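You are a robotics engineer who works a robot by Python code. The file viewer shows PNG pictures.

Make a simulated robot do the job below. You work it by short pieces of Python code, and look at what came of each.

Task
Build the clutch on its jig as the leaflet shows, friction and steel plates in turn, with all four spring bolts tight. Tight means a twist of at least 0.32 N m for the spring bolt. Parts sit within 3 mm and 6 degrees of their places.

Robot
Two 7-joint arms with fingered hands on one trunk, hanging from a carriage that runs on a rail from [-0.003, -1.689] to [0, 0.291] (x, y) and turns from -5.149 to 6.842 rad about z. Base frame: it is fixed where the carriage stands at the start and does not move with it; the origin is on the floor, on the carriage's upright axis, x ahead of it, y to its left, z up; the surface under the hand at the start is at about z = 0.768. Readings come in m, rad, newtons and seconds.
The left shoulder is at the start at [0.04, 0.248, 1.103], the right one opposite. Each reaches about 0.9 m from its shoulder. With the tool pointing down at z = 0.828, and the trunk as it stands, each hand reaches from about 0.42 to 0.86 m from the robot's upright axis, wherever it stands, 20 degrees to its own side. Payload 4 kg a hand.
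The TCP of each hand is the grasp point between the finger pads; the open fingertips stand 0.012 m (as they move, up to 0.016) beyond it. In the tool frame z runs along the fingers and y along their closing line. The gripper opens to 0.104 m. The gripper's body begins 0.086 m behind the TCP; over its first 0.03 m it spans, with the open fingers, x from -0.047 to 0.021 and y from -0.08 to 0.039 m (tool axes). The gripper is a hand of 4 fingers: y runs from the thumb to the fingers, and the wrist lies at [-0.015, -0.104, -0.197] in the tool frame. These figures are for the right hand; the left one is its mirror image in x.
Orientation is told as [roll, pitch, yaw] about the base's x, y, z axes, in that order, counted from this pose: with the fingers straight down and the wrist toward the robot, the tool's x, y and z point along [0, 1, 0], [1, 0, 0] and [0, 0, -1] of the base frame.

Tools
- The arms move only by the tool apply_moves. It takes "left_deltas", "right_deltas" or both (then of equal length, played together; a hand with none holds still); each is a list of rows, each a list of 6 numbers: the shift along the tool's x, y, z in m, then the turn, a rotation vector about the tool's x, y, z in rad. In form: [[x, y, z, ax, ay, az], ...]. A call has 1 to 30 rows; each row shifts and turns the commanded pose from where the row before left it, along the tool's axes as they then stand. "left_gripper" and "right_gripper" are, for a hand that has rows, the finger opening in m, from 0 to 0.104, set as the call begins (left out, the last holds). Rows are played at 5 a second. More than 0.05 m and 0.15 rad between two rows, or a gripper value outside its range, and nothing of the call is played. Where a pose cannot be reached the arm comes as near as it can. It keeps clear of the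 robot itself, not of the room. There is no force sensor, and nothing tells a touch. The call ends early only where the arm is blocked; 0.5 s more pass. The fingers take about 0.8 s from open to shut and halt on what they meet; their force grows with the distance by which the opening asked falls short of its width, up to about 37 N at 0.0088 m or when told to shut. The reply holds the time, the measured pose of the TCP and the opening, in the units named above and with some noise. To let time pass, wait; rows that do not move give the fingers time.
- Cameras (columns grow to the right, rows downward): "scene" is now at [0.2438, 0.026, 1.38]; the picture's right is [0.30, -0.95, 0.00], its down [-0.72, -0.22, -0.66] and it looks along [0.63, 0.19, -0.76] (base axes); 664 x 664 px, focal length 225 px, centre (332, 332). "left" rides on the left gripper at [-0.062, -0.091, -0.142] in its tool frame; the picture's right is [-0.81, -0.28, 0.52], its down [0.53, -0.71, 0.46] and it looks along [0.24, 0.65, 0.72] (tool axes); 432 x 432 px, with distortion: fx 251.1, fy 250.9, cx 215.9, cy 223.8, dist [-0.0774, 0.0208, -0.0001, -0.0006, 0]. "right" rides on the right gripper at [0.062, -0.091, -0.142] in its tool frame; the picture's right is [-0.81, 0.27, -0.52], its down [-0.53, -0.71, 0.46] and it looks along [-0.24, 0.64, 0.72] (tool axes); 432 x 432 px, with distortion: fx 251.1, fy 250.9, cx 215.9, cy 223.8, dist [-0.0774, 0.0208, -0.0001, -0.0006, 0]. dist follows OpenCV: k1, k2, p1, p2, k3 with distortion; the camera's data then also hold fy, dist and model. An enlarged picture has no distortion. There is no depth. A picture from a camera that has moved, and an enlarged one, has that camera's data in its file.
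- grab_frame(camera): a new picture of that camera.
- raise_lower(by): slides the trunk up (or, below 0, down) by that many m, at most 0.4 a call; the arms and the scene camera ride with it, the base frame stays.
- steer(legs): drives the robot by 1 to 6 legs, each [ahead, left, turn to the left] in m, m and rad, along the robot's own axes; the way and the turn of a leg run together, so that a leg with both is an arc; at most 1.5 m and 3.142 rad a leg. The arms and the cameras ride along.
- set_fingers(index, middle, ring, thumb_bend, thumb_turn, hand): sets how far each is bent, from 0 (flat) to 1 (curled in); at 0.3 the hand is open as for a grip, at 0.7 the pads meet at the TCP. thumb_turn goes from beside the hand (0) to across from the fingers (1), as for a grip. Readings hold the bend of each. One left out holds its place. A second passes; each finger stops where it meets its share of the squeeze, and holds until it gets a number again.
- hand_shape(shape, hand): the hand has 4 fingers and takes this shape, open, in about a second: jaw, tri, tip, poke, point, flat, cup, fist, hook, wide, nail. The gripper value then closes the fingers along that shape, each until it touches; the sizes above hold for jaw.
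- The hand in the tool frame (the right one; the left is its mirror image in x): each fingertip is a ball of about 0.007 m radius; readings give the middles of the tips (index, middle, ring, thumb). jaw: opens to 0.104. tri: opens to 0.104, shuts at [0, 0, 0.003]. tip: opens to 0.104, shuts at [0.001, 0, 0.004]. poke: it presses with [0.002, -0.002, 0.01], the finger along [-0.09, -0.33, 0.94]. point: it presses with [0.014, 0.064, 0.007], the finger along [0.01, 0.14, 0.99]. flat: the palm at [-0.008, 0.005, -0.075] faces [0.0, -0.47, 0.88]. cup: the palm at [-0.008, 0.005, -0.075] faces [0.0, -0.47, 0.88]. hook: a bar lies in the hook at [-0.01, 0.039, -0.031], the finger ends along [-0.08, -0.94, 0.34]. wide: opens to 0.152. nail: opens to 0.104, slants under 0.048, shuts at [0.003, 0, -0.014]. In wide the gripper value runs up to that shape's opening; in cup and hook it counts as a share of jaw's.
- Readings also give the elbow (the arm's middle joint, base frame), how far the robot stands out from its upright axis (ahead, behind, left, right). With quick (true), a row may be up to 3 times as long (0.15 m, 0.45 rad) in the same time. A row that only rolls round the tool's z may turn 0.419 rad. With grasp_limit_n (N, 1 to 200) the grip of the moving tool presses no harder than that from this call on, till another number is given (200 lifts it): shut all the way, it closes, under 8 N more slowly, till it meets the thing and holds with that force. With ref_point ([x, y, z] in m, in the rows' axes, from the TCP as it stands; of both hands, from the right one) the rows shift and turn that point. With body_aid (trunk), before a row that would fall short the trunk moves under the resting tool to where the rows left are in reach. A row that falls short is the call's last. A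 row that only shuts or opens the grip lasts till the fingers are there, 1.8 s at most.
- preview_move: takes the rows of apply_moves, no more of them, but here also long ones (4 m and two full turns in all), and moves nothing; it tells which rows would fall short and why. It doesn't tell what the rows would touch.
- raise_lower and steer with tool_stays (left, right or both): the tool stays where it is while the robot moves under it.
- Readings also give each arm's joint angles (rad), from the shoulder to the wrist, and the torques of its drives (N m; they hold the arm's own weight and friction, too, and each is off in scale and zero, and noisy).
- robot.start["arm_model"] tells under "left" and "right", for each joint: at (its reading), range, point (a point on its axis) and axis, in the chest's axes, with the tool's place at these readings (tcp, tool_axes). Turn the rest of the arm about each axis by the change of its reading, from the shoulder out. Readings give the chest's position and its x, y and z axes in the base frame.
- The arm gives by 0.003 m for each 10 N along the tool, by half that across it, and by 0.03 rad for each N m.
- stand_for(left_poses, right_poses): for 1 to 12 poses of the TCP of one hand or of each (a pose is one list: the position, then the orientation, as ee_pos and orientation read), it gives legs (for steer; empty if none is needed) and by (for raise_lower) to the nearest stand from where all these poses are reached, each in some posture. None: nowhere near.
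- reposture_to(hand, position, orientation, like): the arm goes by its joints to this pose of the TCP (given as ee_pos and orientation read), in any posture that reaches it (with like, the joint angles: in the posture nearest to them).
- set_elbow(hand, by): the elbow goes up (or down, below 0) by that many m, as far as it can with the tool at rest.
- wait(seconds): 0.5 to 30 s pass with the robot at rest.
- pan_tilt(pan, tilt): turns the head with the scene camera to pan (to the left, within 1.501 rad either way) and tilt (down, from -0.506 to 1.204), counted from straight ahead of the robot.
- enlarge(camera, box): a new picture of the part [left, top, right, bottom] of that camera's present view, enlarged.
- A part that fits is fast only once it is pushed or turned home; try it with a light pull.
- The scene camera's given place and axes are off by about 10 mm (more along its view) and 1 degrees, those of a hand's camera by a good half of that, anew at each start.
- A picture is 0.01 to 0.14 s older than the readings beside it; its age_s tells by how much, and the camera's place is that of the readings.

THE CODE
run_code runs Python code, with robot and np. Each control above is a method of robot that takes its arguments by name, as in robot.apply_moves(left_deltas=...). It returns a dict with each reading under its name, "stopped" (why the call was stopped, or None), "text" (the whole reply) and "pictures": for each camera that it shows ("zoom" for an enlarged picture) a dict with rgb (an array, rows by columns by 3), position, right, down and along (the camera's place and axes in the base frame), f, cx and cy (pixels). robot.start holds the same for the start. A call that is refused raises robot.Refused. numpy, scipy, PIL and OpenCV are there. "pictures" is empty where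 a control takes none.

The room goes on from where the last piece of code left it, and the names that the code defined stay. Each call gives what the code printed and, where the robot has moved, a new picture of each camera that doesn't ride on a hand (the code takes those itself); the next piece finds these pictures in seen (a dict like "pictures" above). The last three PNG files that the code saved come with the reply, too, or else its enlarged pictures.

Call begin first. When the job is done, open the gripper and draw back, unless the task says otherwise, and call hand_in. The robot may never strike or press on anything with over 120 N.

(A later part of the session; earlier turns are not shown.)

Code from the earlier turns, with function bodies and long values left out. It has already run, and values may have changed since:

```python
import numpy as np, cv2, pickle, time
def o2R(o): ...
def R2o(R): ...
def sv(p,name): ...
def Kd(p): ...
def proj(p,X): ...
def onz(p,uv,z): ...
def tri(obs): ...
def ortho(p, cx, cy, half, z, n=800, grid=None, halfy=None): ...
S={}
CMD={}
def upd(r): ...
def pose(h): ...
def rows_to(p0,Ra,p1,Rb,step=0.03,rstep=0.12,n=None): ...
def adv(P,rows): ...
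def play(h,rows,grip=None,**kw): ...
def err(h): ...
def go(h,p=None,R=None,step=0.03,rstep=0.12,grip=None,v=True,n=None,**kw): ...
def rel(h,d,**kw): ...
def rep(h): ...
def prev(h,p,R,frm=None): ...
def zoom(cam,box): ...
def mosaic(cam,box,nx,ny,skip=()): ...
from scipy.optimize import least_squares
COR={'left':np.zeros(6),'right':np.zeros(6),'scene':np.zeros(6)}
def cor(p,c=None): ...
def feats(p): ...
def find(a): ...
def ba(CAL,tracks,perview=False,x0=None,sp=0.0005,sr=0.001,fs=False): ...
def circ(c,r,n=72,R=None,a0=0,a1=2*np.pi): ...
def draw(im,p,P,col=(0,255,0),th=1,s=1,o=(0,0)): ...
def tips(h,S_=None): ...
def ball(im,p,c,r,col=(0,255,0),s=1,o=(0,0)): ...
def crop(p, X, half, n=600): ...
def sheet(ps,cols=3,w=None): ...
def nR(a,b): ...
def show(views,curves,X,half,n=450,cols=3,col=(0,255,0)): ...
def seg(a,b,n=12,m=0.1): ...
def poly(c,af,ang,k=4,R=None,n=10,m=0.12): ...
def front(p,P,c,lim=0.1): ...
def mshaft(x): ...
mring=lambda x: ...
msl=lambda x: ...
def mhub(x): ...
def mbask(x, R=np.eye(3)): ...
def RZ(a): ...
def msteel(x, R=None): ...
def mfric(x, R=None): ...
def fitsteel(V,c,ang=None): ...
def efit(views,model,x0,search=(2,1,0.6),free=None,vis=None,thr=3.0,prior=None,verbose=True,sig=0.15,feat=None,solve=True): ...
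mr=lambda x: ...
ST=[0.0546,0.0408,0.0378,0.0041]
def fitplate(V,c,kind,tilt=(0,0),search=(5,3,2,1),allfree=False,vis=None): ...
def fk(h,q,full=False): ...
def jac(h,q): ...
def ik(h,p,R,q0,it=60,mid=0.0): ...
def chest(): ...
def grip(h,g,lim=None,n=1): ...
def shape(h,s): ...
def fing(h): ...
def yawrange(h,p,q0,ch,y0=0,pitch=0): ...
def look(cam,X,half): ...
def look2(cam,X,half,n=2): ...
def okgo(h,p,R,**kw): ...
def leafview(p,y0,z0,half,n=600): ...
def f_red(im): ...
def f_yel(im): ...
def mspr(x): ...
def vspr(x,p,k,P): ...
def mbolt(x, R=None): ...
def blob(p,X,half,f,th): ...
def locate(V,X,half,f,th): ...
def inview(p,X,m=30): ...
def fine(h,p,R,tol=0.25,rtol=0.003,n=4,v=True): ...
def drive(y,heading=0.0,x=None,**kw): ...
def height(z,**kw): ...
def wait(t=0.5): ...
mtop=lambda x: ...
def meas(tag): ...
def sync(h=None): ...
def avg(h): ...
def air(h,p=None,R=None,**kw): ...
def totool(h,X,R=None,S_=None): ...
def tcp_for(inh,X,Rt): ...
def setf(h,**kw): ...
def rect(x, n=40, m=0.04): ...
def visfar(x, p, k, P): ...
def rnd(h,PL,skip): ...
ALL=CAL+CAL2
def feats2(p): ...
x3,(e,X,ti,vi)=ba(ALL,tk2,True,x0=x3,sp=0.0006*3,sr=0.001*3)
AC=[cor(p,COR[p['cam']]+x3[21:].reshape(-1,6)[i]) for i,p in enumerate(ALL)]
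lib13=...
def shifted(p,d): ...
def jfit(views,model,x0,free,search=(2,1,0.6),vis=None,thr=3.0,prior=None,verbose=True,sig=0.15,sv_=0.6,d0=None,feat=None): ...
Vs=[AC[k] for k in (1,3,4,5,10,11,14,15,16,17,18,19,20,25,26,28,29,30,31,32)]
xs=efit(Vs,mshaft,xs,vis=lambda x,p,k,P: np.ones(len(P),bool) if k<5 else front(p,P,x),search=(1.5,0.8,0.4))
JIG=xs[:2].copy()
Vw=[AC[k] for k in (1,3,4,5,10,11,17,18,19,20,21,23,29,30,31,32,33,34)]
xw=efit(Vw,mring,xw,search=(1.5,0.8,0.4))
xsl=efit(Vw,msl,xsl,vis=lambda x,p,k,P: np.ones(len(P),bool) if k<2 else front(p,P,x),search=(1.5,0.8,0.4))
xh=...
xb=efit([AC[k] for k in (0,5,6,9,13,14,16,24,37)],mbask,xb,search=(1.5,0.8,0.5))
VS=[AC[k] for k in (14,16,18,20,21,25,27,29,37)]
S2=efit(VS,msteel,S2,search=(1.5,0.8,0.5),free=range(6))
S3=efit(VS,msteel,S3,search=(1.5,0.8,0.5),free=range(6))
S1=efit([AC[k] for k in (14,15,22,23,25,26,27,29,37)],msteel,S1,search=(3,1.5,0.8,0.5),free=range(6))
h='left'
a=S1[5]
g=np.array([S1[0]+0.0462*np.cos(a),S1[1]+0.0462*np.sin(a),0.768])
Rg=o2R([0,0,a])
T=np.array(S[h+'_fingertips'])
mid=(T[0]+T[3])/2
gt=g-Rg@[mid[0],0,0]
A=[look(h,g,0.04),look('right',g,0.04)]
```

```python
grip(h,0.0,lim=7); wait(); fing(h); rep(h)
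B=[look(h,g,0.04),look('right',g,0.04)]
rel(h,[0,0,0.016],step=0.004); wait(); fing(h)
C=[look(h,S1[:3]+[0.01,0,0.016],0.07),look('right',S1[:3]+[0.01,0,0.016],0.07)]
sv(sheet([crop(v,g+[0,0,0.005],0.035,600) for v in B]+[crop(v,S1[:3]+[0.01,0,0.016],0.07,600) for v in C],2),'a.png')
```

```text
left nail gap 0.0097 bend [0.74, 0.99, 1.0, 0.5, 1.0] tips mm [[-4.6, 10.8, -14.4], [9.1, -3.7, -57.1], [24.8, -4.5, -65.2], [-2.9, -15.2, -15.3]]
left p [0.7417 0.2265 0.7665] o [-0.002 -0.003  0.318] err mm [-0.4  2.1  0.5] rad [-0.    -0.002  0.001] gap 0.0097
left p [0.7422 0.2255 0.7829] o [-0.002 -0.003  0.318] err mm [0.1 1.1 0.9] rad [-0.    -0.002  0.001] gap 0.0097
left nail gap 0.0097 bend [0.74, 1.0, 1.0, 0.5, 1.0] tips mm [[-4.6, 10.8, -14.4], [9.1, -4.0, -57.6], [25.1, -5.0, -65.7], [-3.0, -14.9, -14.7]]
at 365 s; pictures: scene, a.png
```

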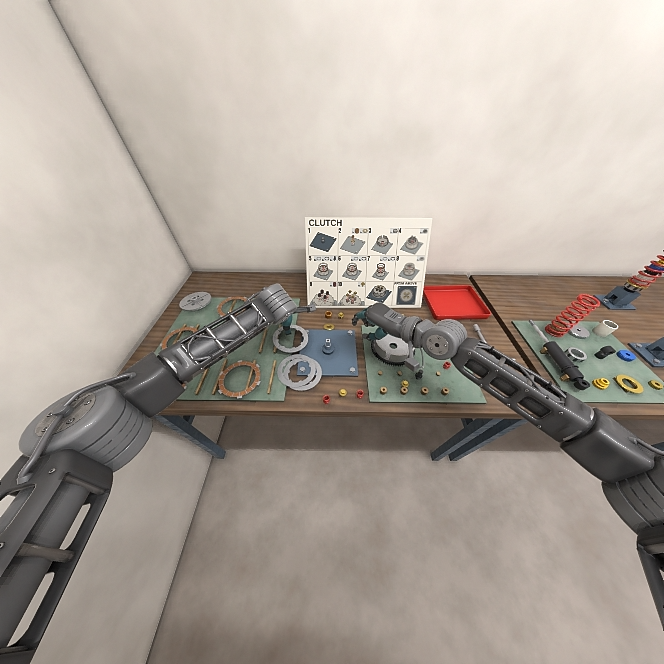

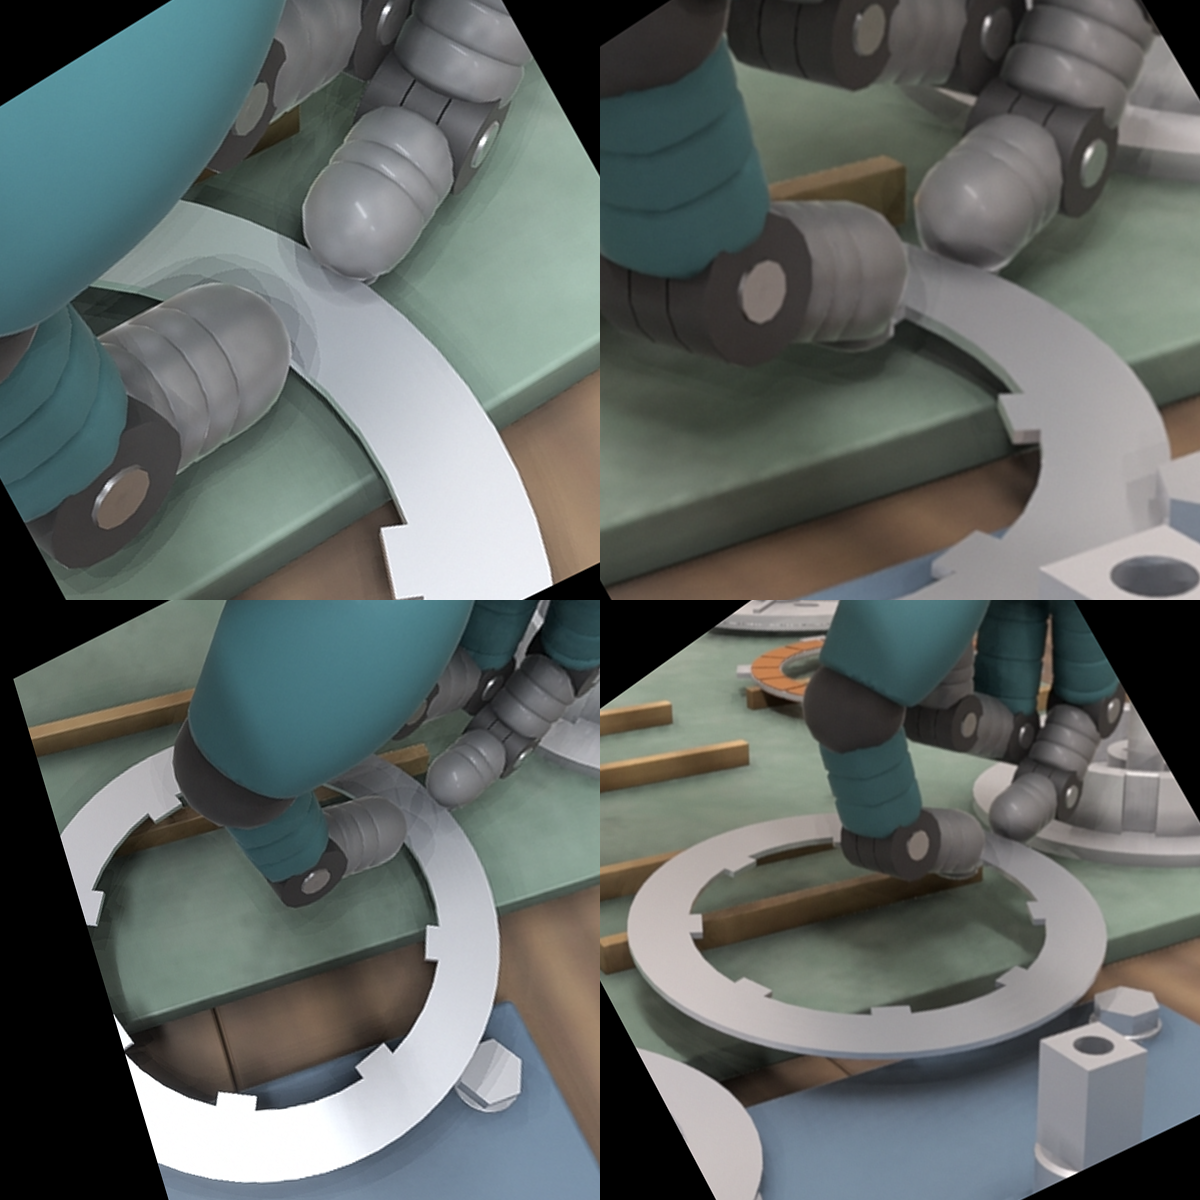

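```python
y0=np.array([*(S1[:3]+[-0.001,0,0.013]),0.08,-0.05,S1[5],*ST])
y0=efit(C,mr,[*y0[:5],ST[0],ST[1]],search=(5,3,1.5),free=range(5)); y0=np.array([*y0[:5],S1[5],*ST])
y1,Vc=jfit(C,msteel,y0,range(6),search=(2,1,0.5))
sv(show(Vc,msteel(y1),y1[:3],0.07,600),'a.png')
inh,Rin=totool(h,y1[:3],nR(y1[3],y1[4])@RZ(y1[5])); print(inh*1000,Rin)
def tool_for(inh,Rin,X,Rp):
    Rt=Rp@Rin.T; return np.array(X)-Rt@inh,Rt
pt,Rt=tool_for(inh,Rin,[0.706,0.4065,0.7766],np.eye(3)); print(pt,R2o(Rt))
print(prev(h,pt+[0,0,0.03],Rt))
```

```text
fit [ 0.6984  0.2056  0.7887  0.128  -0.0428  0.0546  0.0408] n 319 med mm 0.134 inl 0.81
jfit [ 0.6986  0.2058  0.7891  0.115  -0.0329  0.3446] n [186, 249] med 0.053 inl 0.96 D [[0.1, 0.3, -0.1], [-0.1, -0.3, 0.1]]
[ -4.8245 -47.6892  -6.1056] [[ 0.023   0.9946 -0.1007]
 [ 0.9975 -0.0296 -0.064 ]
 [-0.0667 -0.099  -0.9929]]
[0.7533 0.4093 0.767 ] [-0.1011  0.0641 -0.0296]
every row is in reach
left fingertips at the last pose, as now bent (base frame): [[0.765, 0.407, 0.81], [0.755, 0.425, 0.854], [0.754, 0.442, 0.86], [0.74, 0.409, 0.812]]
at 365 s; pictures: scene, a.png
```

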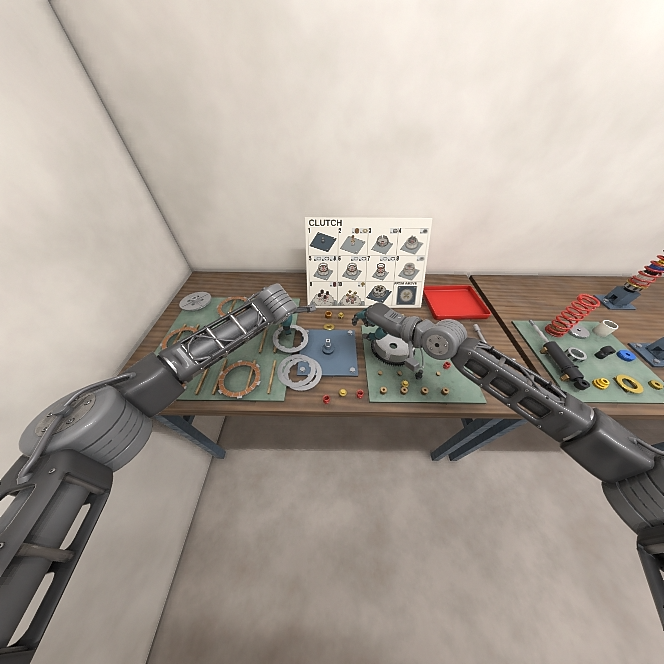

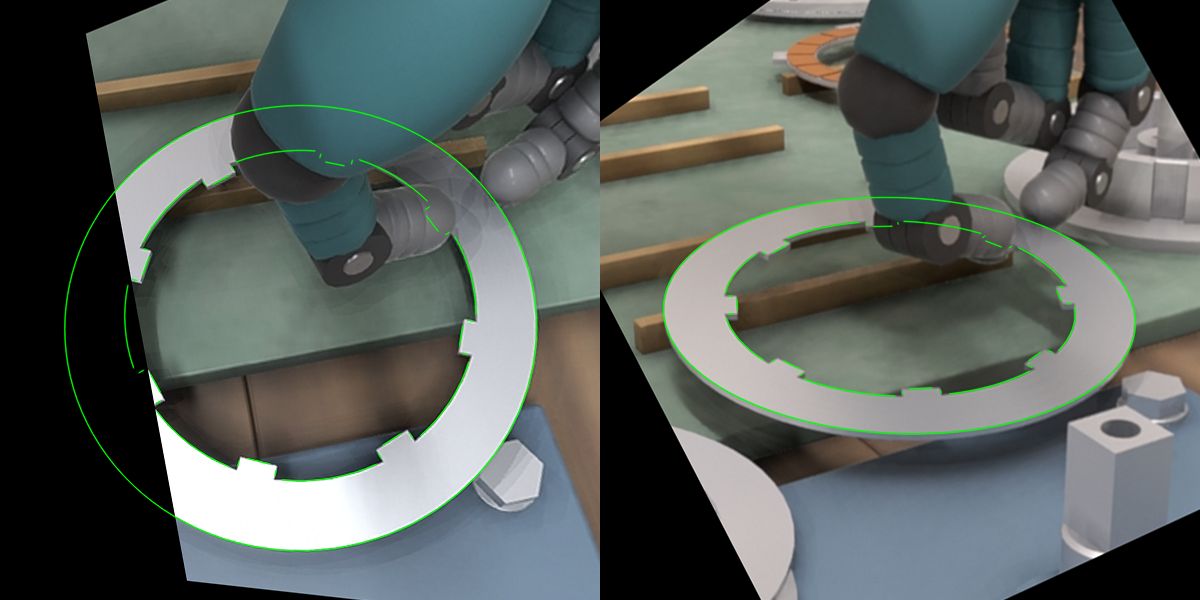

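```python
air(h,CMD[h][0]+[-0.01,0,0.045],step=0.012,v=False)
air(h,pt+[-0.005,0,0.06],Rt,step=0.02,rstep=0.06); print(S['left_elbow'])
air(h,pt+[0,0,0.012],Rt,step=0.012); wait()
Xc=pose(h)[0]+pose(h)[1]@inh
C=[look2(h,Xc,0.07),look('scene',Xc,0.07)]
y1,Vc=jfit(C,msteel,[*Xc,0,0,0,*ST],range(6),search=(3,1.5,0.6))
sv(show(Vc,msteel(y1),y1[:3],0.07,600),'a.png')
```

```text
left p [0.7482 0.4092 0.8254] o [-0.101  0.065 -0.026] err mm [-0.1 -0.1 -1.6] rad [0.    0.001 0.004] gap 0.0097
[0.3103, 0.5052, 1.0092]
left p [0.7542 0.4097 0.7782] o [-0.1    0.065 -0.026] err mm [ 0.9  0.4 -0.8] rad [0.001 0.001 0.004] gap 0.0097
jfit [ 0.707   0.409   0.7862  0.0925 -0.016  -0.0204] n [193, 255] med 0.079 inl 0.86 D [[0.1, -0.3, 0.1], [-0.0, 0.1, -0.0]]
at 371 s; pictures: scene, a.png
```

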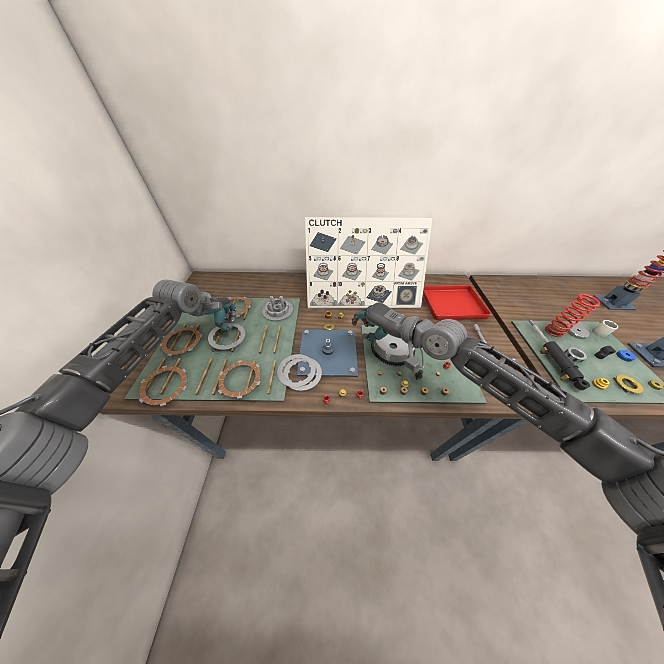

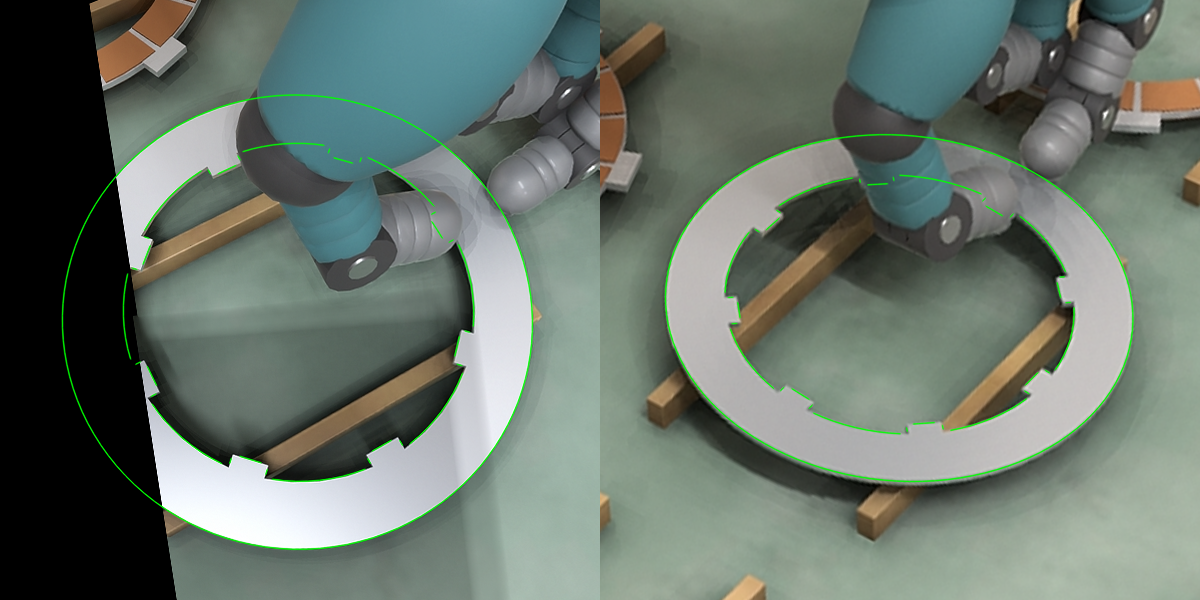

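```python
rel(h,[-0.001,-0.002,-0.0095],step=0.003); wait()
grip(h,0.03,n=2); rel(h,[0,0,0.04],step=0.01,v=False); wait()
C=[look2(h,[0.706,0.4065,0.7766],0.07),look('scene',[0.706,0.4065,0.7766],0.07)]
S1,Vc=jfit(C,msteel,[0.706,0.4065,0.7766,0,0,0,*ST],range(6),search=(3,1.5,0.6))
sv(show(Vc,msteel(S1),S1[:3],0.07,600),'a.png')
a=S2[5]+np.radians(14); g=np.array([S2[0]+0.0477*np.cos(a),S2[1]+0.0477*np.sin(a),0.768]); Rg=o2R([0,0,a]); print(np.degrees(a),g)
grip(h,0.026,n=2)
T=np.array(S[h+'_fingertips']); mid=(T[0]+T[3])/2; print(mid); gt=g-Rg@[mid[0],mid[1],0]
air(h,CMD[h][0]+[-0.02,-0.02,0.03],v=False)
air(h,gt+[0,0.02,0.08],Rg,v=False); air(h,gt+[0,0,0.04],v=False); air(h,gt+[0,0,0.02],v=False); air(h,gt+[0,0,0.008]); 
go(h,gt+[0,0,-0.002],step=0.005); wait(); fing(h)
A=[look(h,g,0.04),look('right',g,0.04)]
sv(sheet([crop(v,g+[0,0,0.005],0.035,600) for v in A],2),'b.png')
```

```text
left p [0.7526 0.4063 0.7696] o [-0.1    0.065 -0.026] err mm [ 0.1 -1.1  0.3] rad [0.001 0.001 0.003] gap 0.0094
jfit [ 0.7056  0.4058  0.7777  0.0017 -0.0006 -0.0011] n [226, 268] med 0.079 inl 0.94 D [[-0.1, 0.1, 0.2], [0.0, -0.0, -0.1]]
35.10403763083834 [0.6316 0.2057 0.768 ]
[-0.0017 -0.0003 -0.0139]
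left p [0.6304 0.2078 0.7763] o [-0.003  0.004  0.604] err mm [-0.4  0.5  0.3] rad [-0.003  0.001 -0.005] gap 0.0252
left p [0.6314 0.2071 0.7669] o [-0.003  0.004  0.604] err mm [ 0.6 -0.2  0.9] rad [-0.002  0.001 -0.004] gap 0.0252
left nail gap 0.0252 bend [0.71, 0.93, 0.95, 0.5, 1.0] tips mm [[-3.2, 19.6, -12.8], [9.2, -3.7, -47.2], [24.9, -6.2, -55.0], [-2.8, -21.3, -14.6]]
at 384 s; pictures: scene, a.png, b.png
```

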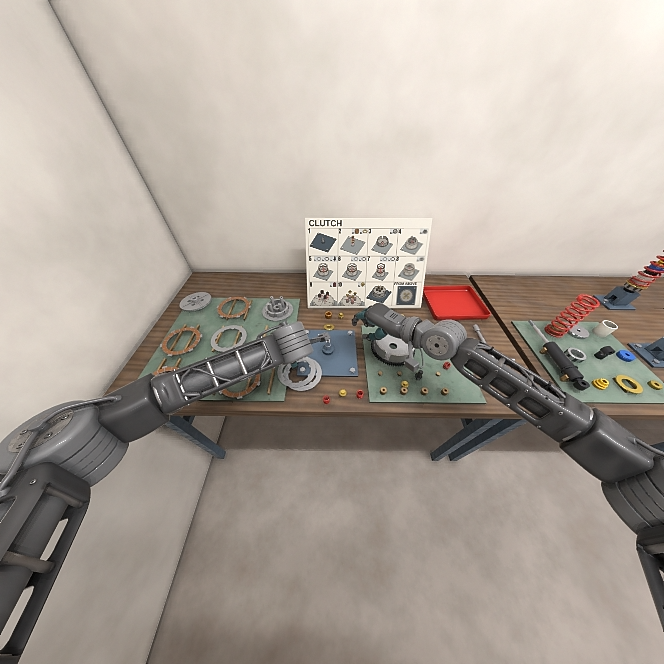

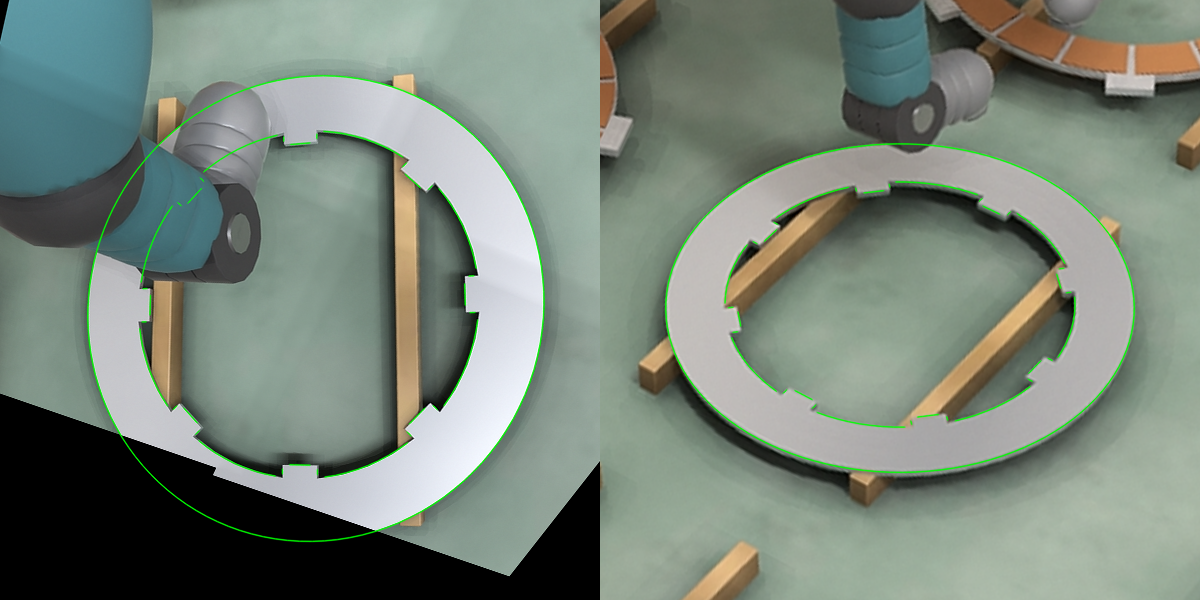

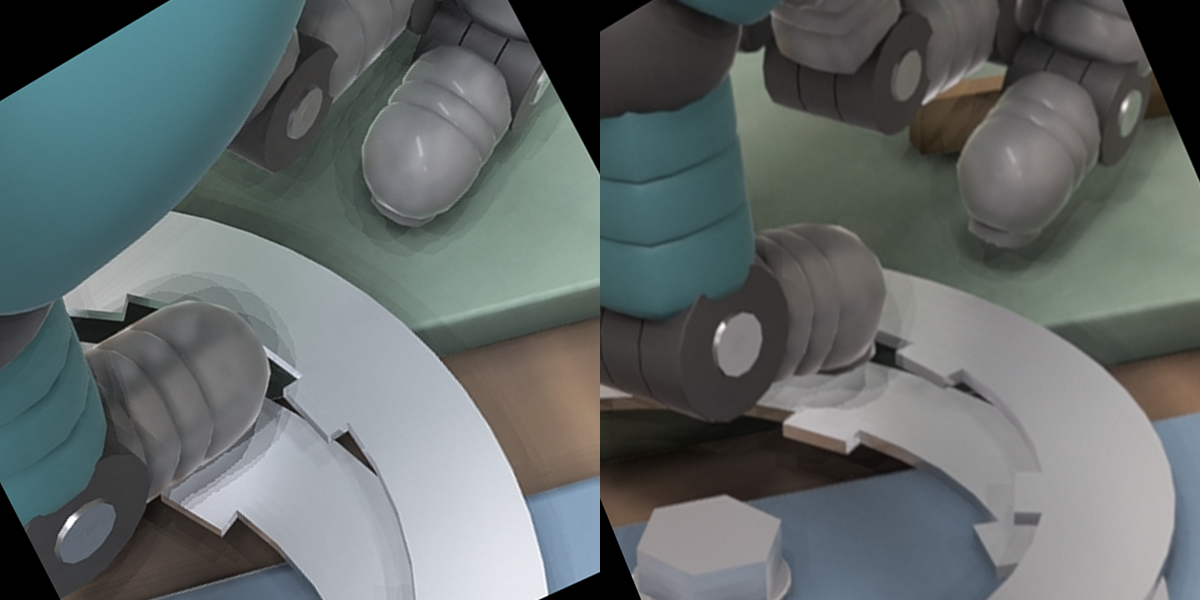

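```python
go(h,gt+[0,0,-0.0058],step=0.004); fing(h)
grip(h,0.0,lim=7); wait(); fing(h); rep(h)
B=[look(h,g,0.04),look('right',g,0.04)]
rel(h,[0,0,0.02],step=0.004); wait(); fing(h)
C=[look(h,S2[:3]+[0.01,0,0.016],0.07),look('right',S2[:3]+[0.01,0,0.016],0.07)]
sv(sheet([crop(v,g+[0,0,0.005],0.035,600) for v in B]+[crop(v,S2[:3]+[0.01,0,0.016],0.07,600) for v in C],2),'a.png')
```

```text
left p [0.6307 0.2068 0.7634] o [-0.003  0.004  0.604] err mm [-0.1 -0.5  1.2] rad [-0.002  0.001 -0.004] gap 0.0252
left nail gap 0.0252 bend [0.71, 0.93, 0.95, 0.5, 1.0] tips mm [[-3.2, 19.6, -12.8], [9.2, -3.7, -47.2], [24.9, -6.2, -55.0], [-2.8, -21.3, -14.6]]
left nail gap 0.0 bend [0.76, 0.93, 0.95, 0.5, 1.0] tips mm [[-3.1, 3.4, -13.2], [7.7, -4.1, -47.2], [24.4, -7.7, -55.5], [-2.0, -6.8, -14.5]]
left p [0.631  0.2069 0.7638] o [-0.003  0.004  0.604] err mm [ 0.2 -0.4  1.6] rad [-0.002  0.001 -0.004] gap 0.0
left p [0.6304 0.2079 0.7826] o [-0.003  0.004  0.604] err mm [-0.4  0.6  0.4] rad [-0.002  0.001 -0.004] gap 0.0
left nail gap 0.0 bend [0.77, 1.0, 1.0, 0.5, 1.0] tips mm [[-5.7, 2.5, -14.2], [8.1, -1.6, -58.3], [24.5, -5.2, -66.2], [-2.6, -6.8, -15.1]]
at 388 s; pictures: scene, a.png
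```

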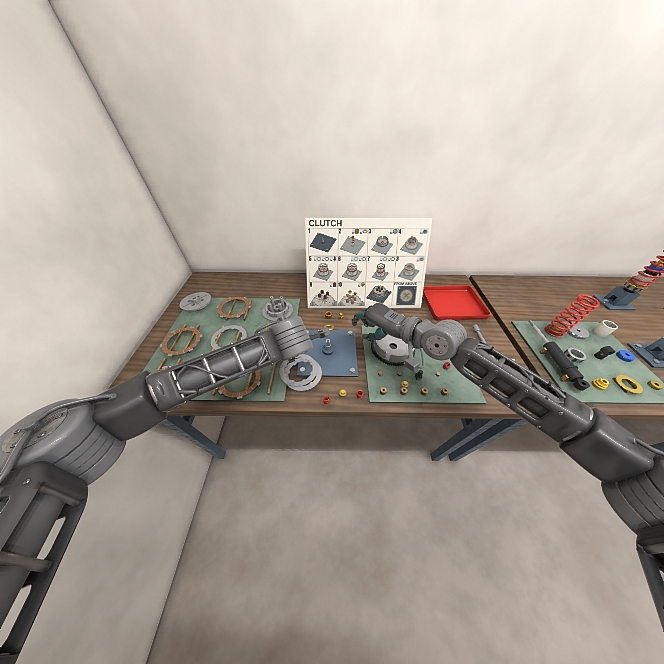

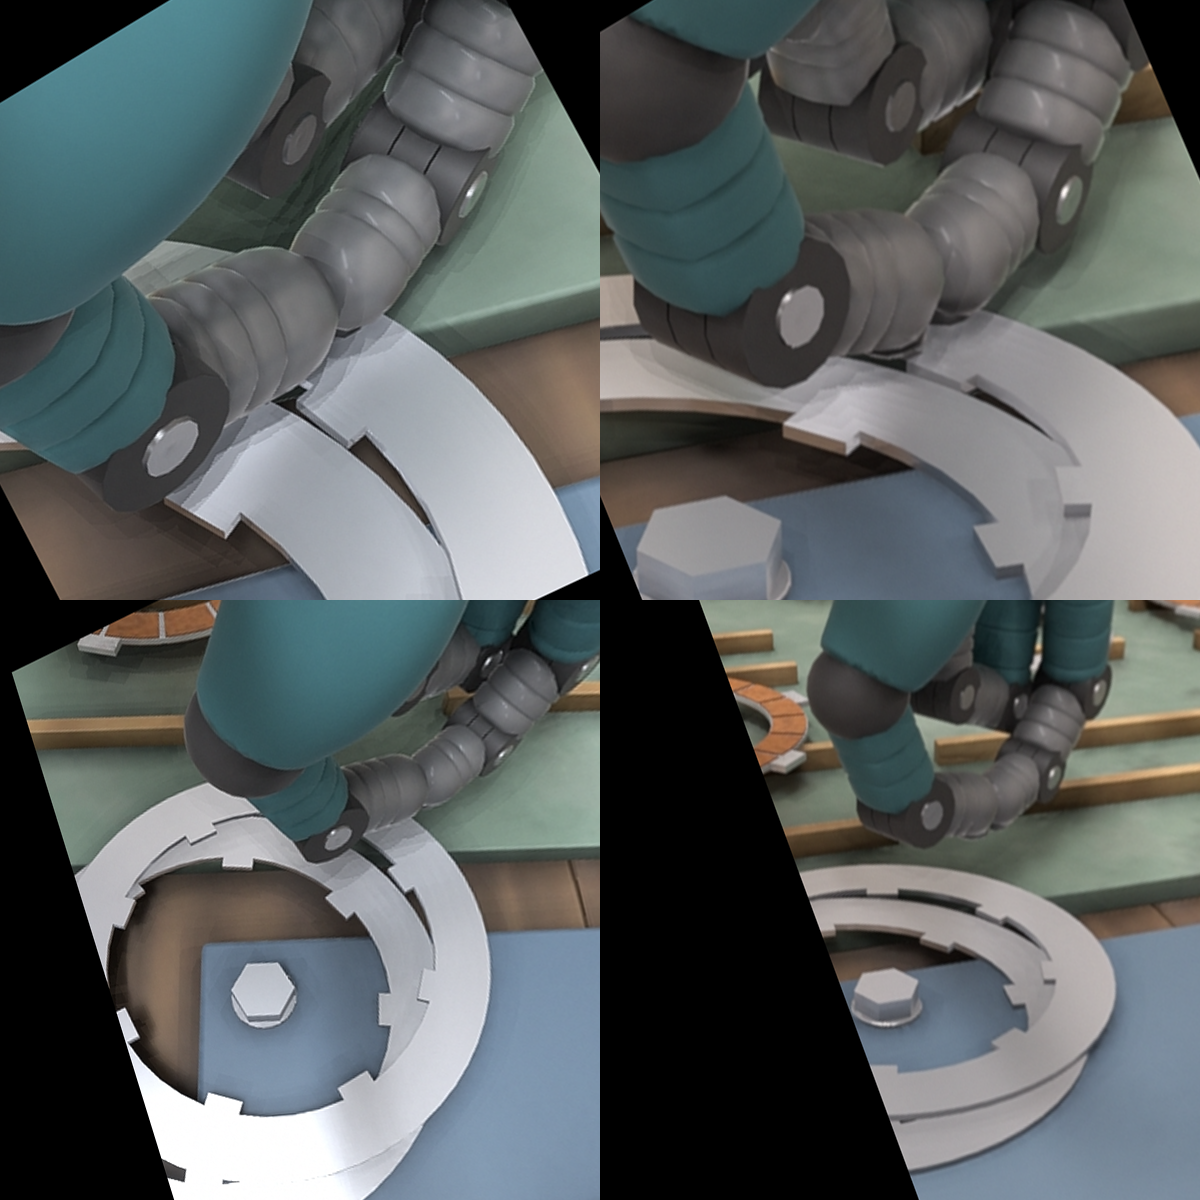

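```python
grip(h,0.026,n=2); fing(h)
T=np.array(S[h+'_fingertips']); mid=(T[0]+T[3])/2; gt=g-Rg@[mid[0],mid[1],0]
air(h,gt+[0,0,0.006])
def tq(h,n=1):
    o=[]
    for i in range(n): wait(); o.append(S[h+'_joint torques'])
    return np.mean(o,0)
for dz in(-0.002,-0.005,-0.007,-0.009):
    go(h,gt+[0,0,dz],step=0.004); print(tq(h).round(2)); fing(h)
A=[look(h,g,0.04),look('right',g,0.04)]
sv(sheet([crop(v,g+[0,0,0.005],0.03,600) for v in A],2),'b.png')
```

```text
left nail gap 0.0262 bend [0.71, 0.93, 0.95, 0.5, 1.0] tips mm [[-1.1, 20.0, -14.9], [8.9, -3.2, -46.9], [24.9, -7.3, -54.8], [-2.5, -20.5, -14.8]]
left p [0.6295 0.2077 0.7756] o [-0.003  0.004  0.604] err mm [-1.2  0.4  1.6] rad [-0.002  0.001 -0.004] gap 0.0262
left p [0.6312 0.2088 0.7664] o [-0.003  0.004  0.604] err mm [0.5 1.5 0.4] rad [-0.002  0.001 -0.003] gap 0.0262
[17.18  0.28  7.25  3.65 -0.81 -0.26  0.14]
left nail gap 0.0262 bend [0.71, 0.93, 0.95, 0.5, 1.0] tips mm [[-1.1, 20.0, -14.9], [8.9, -3.2, -46.9], [24.9, -7.3, -54.8], [-2.5, -20.5, -14.8]]
left p [0.631  0.2079 0.7639] o [-0.003  0.004  0.604] err mm [0.3 0.6 0.9] rad [-0.002  0.001 -0.003] gap 0.0262
[17.47 -0.26  7.67  3.95 -0.83 -0.18  0.17]
left nail gap 0.0262 bend [0.71, 0.93, 0.95, 0.5, 1.0] tips mm [[-1.1, 20.0, -14.9], [8.9, -3.2, -46.9], [24.9, -7.3, -54.8], [-2.5, -20.5, -14.8]]
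left p [0.6309 0.2077 0.762 ] o [-0.004  0.004  0.604] err mm [0.2 0.4 1. ] rad [-0.002  0.    -0.003] gap 0.0262
[15.68  0.03  6.56  3.23 -0.42 -0.36  0.06]
left nail gap 0.0256 bend [0.71, 0.93, 0.95, 0.5, 1.0] tips mm [[-1.1, 20.0, -14.9], [8.9, -3.2, -46.9], [24.9, -7.3, -54.8], [-1.5, -20.3, -15.6]]
left p [0.6323 0.2074 0.7627] o [-0.004  0.004  0.604] err mm [1.6 0.1 3.7] rad [-0.002  0.    -0.003] gap 0.0264
[14.08 -0.51  5.54  2.55 -0.34 -0.2   0.02]
left nail gap 0.0263 bend [0.71, 0.93, 0.95, 0.5, 1.0] tips mm [[-1.1, 20.0, -14.9], [8.9, -3.2, -46.9], [24.9, -7.3, -54.8], [-2.7, -21.1, -14.5]]
at 395 s; pictures: scene, b.png
```

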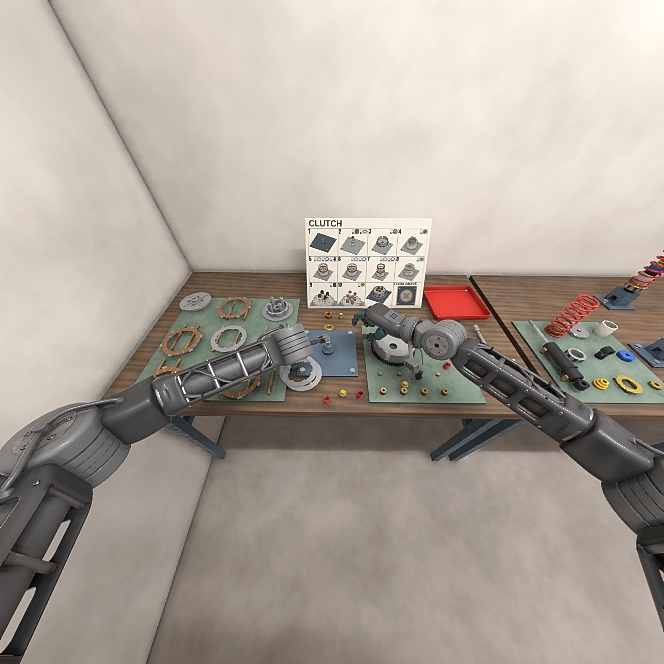

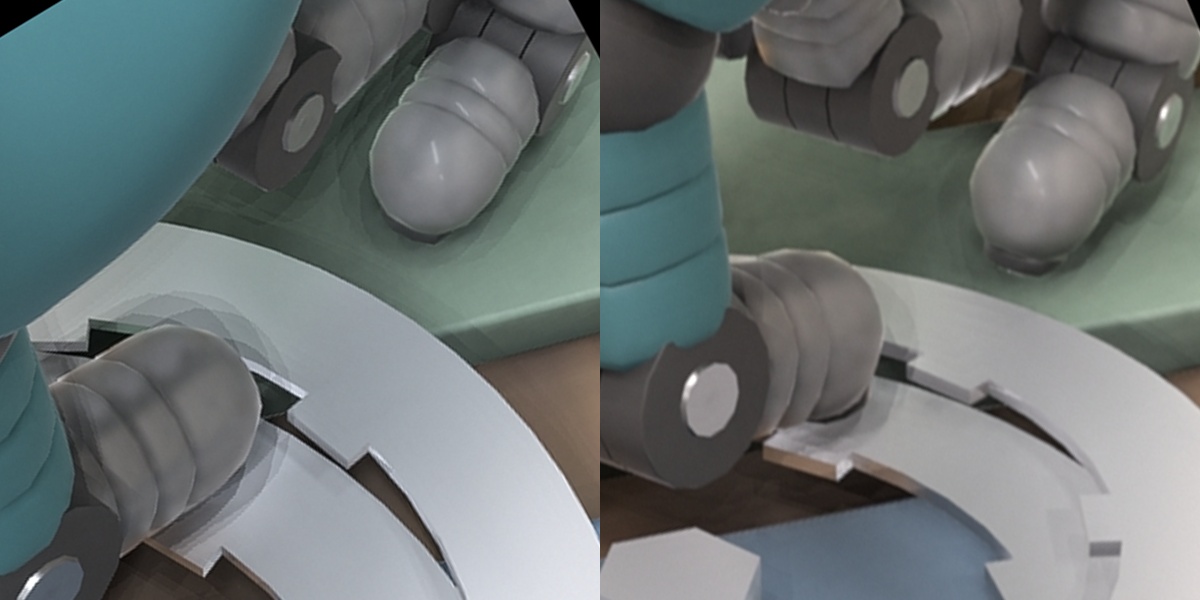

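```python
grip(h,0.0,lim=5); wait(); fing(h); rep(h)
B=[look(h,g,0.04),look('right',g,0.04)]
rel(h,[0,0,0.022],step=0.004); wait(); fing(h)
C=[look(h,S2[:3]+[0.01,0,0.016],0.07),look('right',S2[:3]+[0.01,0,0.016],0.07)]
sv(sheet([crop(v,g+[0,0,0.005],0.03,600) for v in B]+[crop(v,S2[:3]+[0.01,0,0.016],0.07,600) for v in C],2),'a.png')
```

```text
left nail gap 0.0087 bend [0.74, 0.98, 1.0, 0.5, 1.0] tips mm [[-3.2, 11.3, -13.1], [8.8, -4.9, -54.9], [25.0, -5.6, -62.8], [-3.5, -14.8, -14.6]]
left p [0.6311 0.2072 0.7614] o [-0.008  0.005  0.605] err mm [ 0.4 -0.1  2.4] rad [-0.006 -0.001 -0.002] gap 0.0087
left p [0.6303 0.2075 0.7809] o [-0.004  0.002  0.606] err mm [-0.4  0.2 -0.1] rad [-0.001 -0.001 -0.001] gap 0.0051
left nail gap 0.0051 bend [0.75, 0.99, 1.0, 0.5, 1.0] tips mm [[-3.9, 6.9, -14.1], [8.9, -2.7, -57.2], [24.7, -4.7, -63.5], [-2.8, -14.2, -14.0]]
at 399 s; pictures: scene, a.png
```

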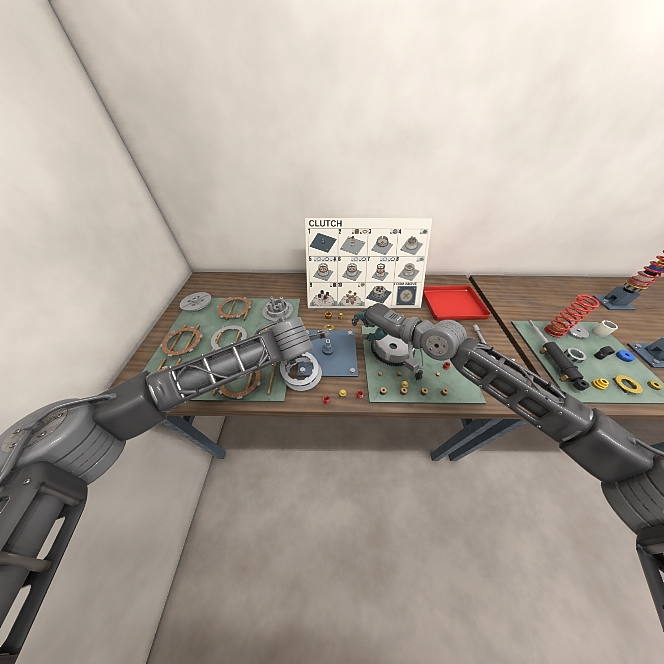

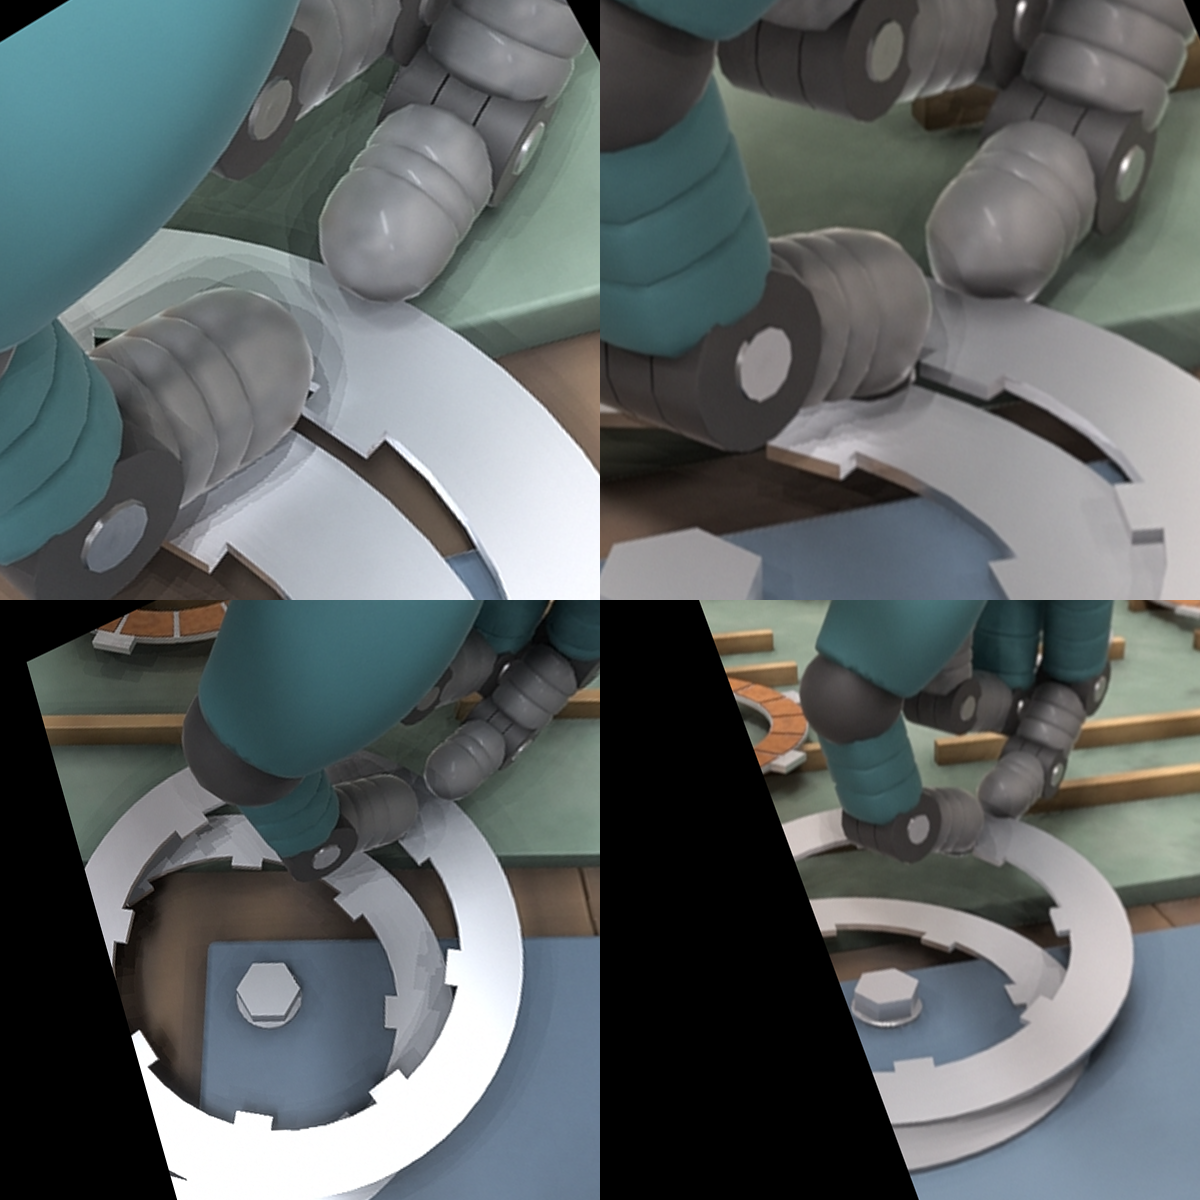

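```python
C=[look2(h,S2[:3]+[0.0,0,0.012],0.075),look2('right',S2[:3]+[0.0,0,0.012],0.075),look('scene',S2[:3],0.08)]
best=None
for tl in (0.1,0.17,0.24):
    ax=np.array([np.sin(a),-np.cos(a)])*tl
    y0=efit(C,mr,[S2[0]+0.003,S2[1]-0.002,0.790-0.047*tl,ax[0],ax[1],ST[0],ST[1]],search=(3,2,1),free=range(5))
    if best is None or efit.score>best[0]: best=(efit.score,y0)
y1,Vc=jfit(C,msteel,[*best[1][:5],S2[5]+0.04,*ST],range(6),search=(2,1,0.5))
sv(show(Vc,msteel(y1),y1[:3],0.075,600),'a.png')
```

```text
fit [ 0.5963  0.1736  0.7855  0.0299 -0.0805  0.0546  0.0408] n 270 med mm 0.448 inl 0.38
fit [ 0.597   0.1737  0.7805  0.1125 -0.1643  0.0546  0.0408] n 285 med mm 0.446 inl 0.39
fit [ 0.5969  0.1737  0.7804  0.1119 -0.1686  0.0546  0.0408] n 276 med mm 0.426 inl 0.38
jfit [ 0.5971  0.1723  0.7814  0.1096 -0.1425  0.4197] n [135, 68, 120] med 0.216 inl 0.61 D [[-0.0, 0.1, 0.2], [-0.1, 0.1, -0.1], [0.0, -0.0, -0.0]]
at 399 s; pictures: a.png
```

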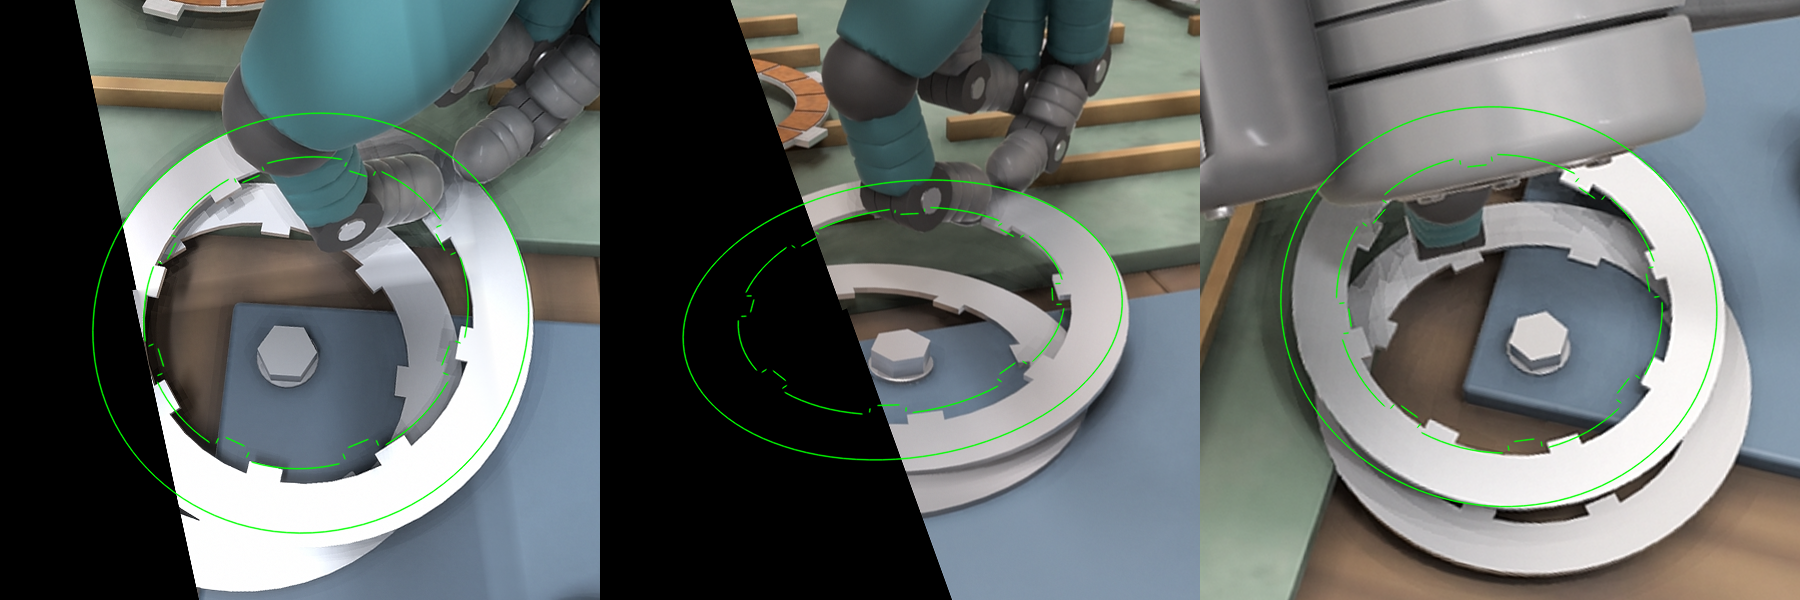

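```python
go(h,gt+[0,0,-0.0045],step=0.004); wait(); fing(h)
grip(h,0.0,lim=11,n=3); wait(); fing(h)
rel(h,[0,0,0.024],step=0.004); wait(); fing(h)
Xc=S2[:3]+[0.003,-0.003,0.02]
C=[look2(h,Xc,0.075),look2('right',Xc,0.075),look('scene',Xc,0.08)]
sv(show(C,[],Xc,0.075,600),'a.png')
```

```text
left p [0.6297 0.2075 0.7636] o [-0.004  0.002  0.606] err mm [-1.   0.2  0.1] rad [-0.001 -0.001 -0.001] gap 0.0043
left nail gap 0.0043 bend [0.75, 0.99, 1.0, 0.5, 1.0] tips mm [[-4.2, 7.9, -13.6], [8.9, -2.7, -57.2], [24.7, -4.7, -63.5], [-3.1, -12.3, -15.4]]
left nail gap 0.0042 bend [0.75, 0.97, 0.99, 0.5, 1.0] tips mm [[-4.2, 7.9, -13.6], [8.3, -3.6, -53.5], [25.0, -5.5, -61.5], [-3.3, -13.1, -15.0]]
left p [0.6306 0.2075 0.788 ] o [-0.004  0.001  0.606] err mm [-0.1  0.2  0.5] rad [-0.001 -0.002 -0.001] gap 0.005
left nail gap 0.005 bend [0.76, 1.0, 1.0, 0.5, 1.0] tips mm [[-3.2, 7.1, -15.3], [9.6, -2.1, -57.4], [25.7, -3.5, -64.9], [-3.3, -13.1, -15.0]]
at 404 s; pictures: scene, a.png
```

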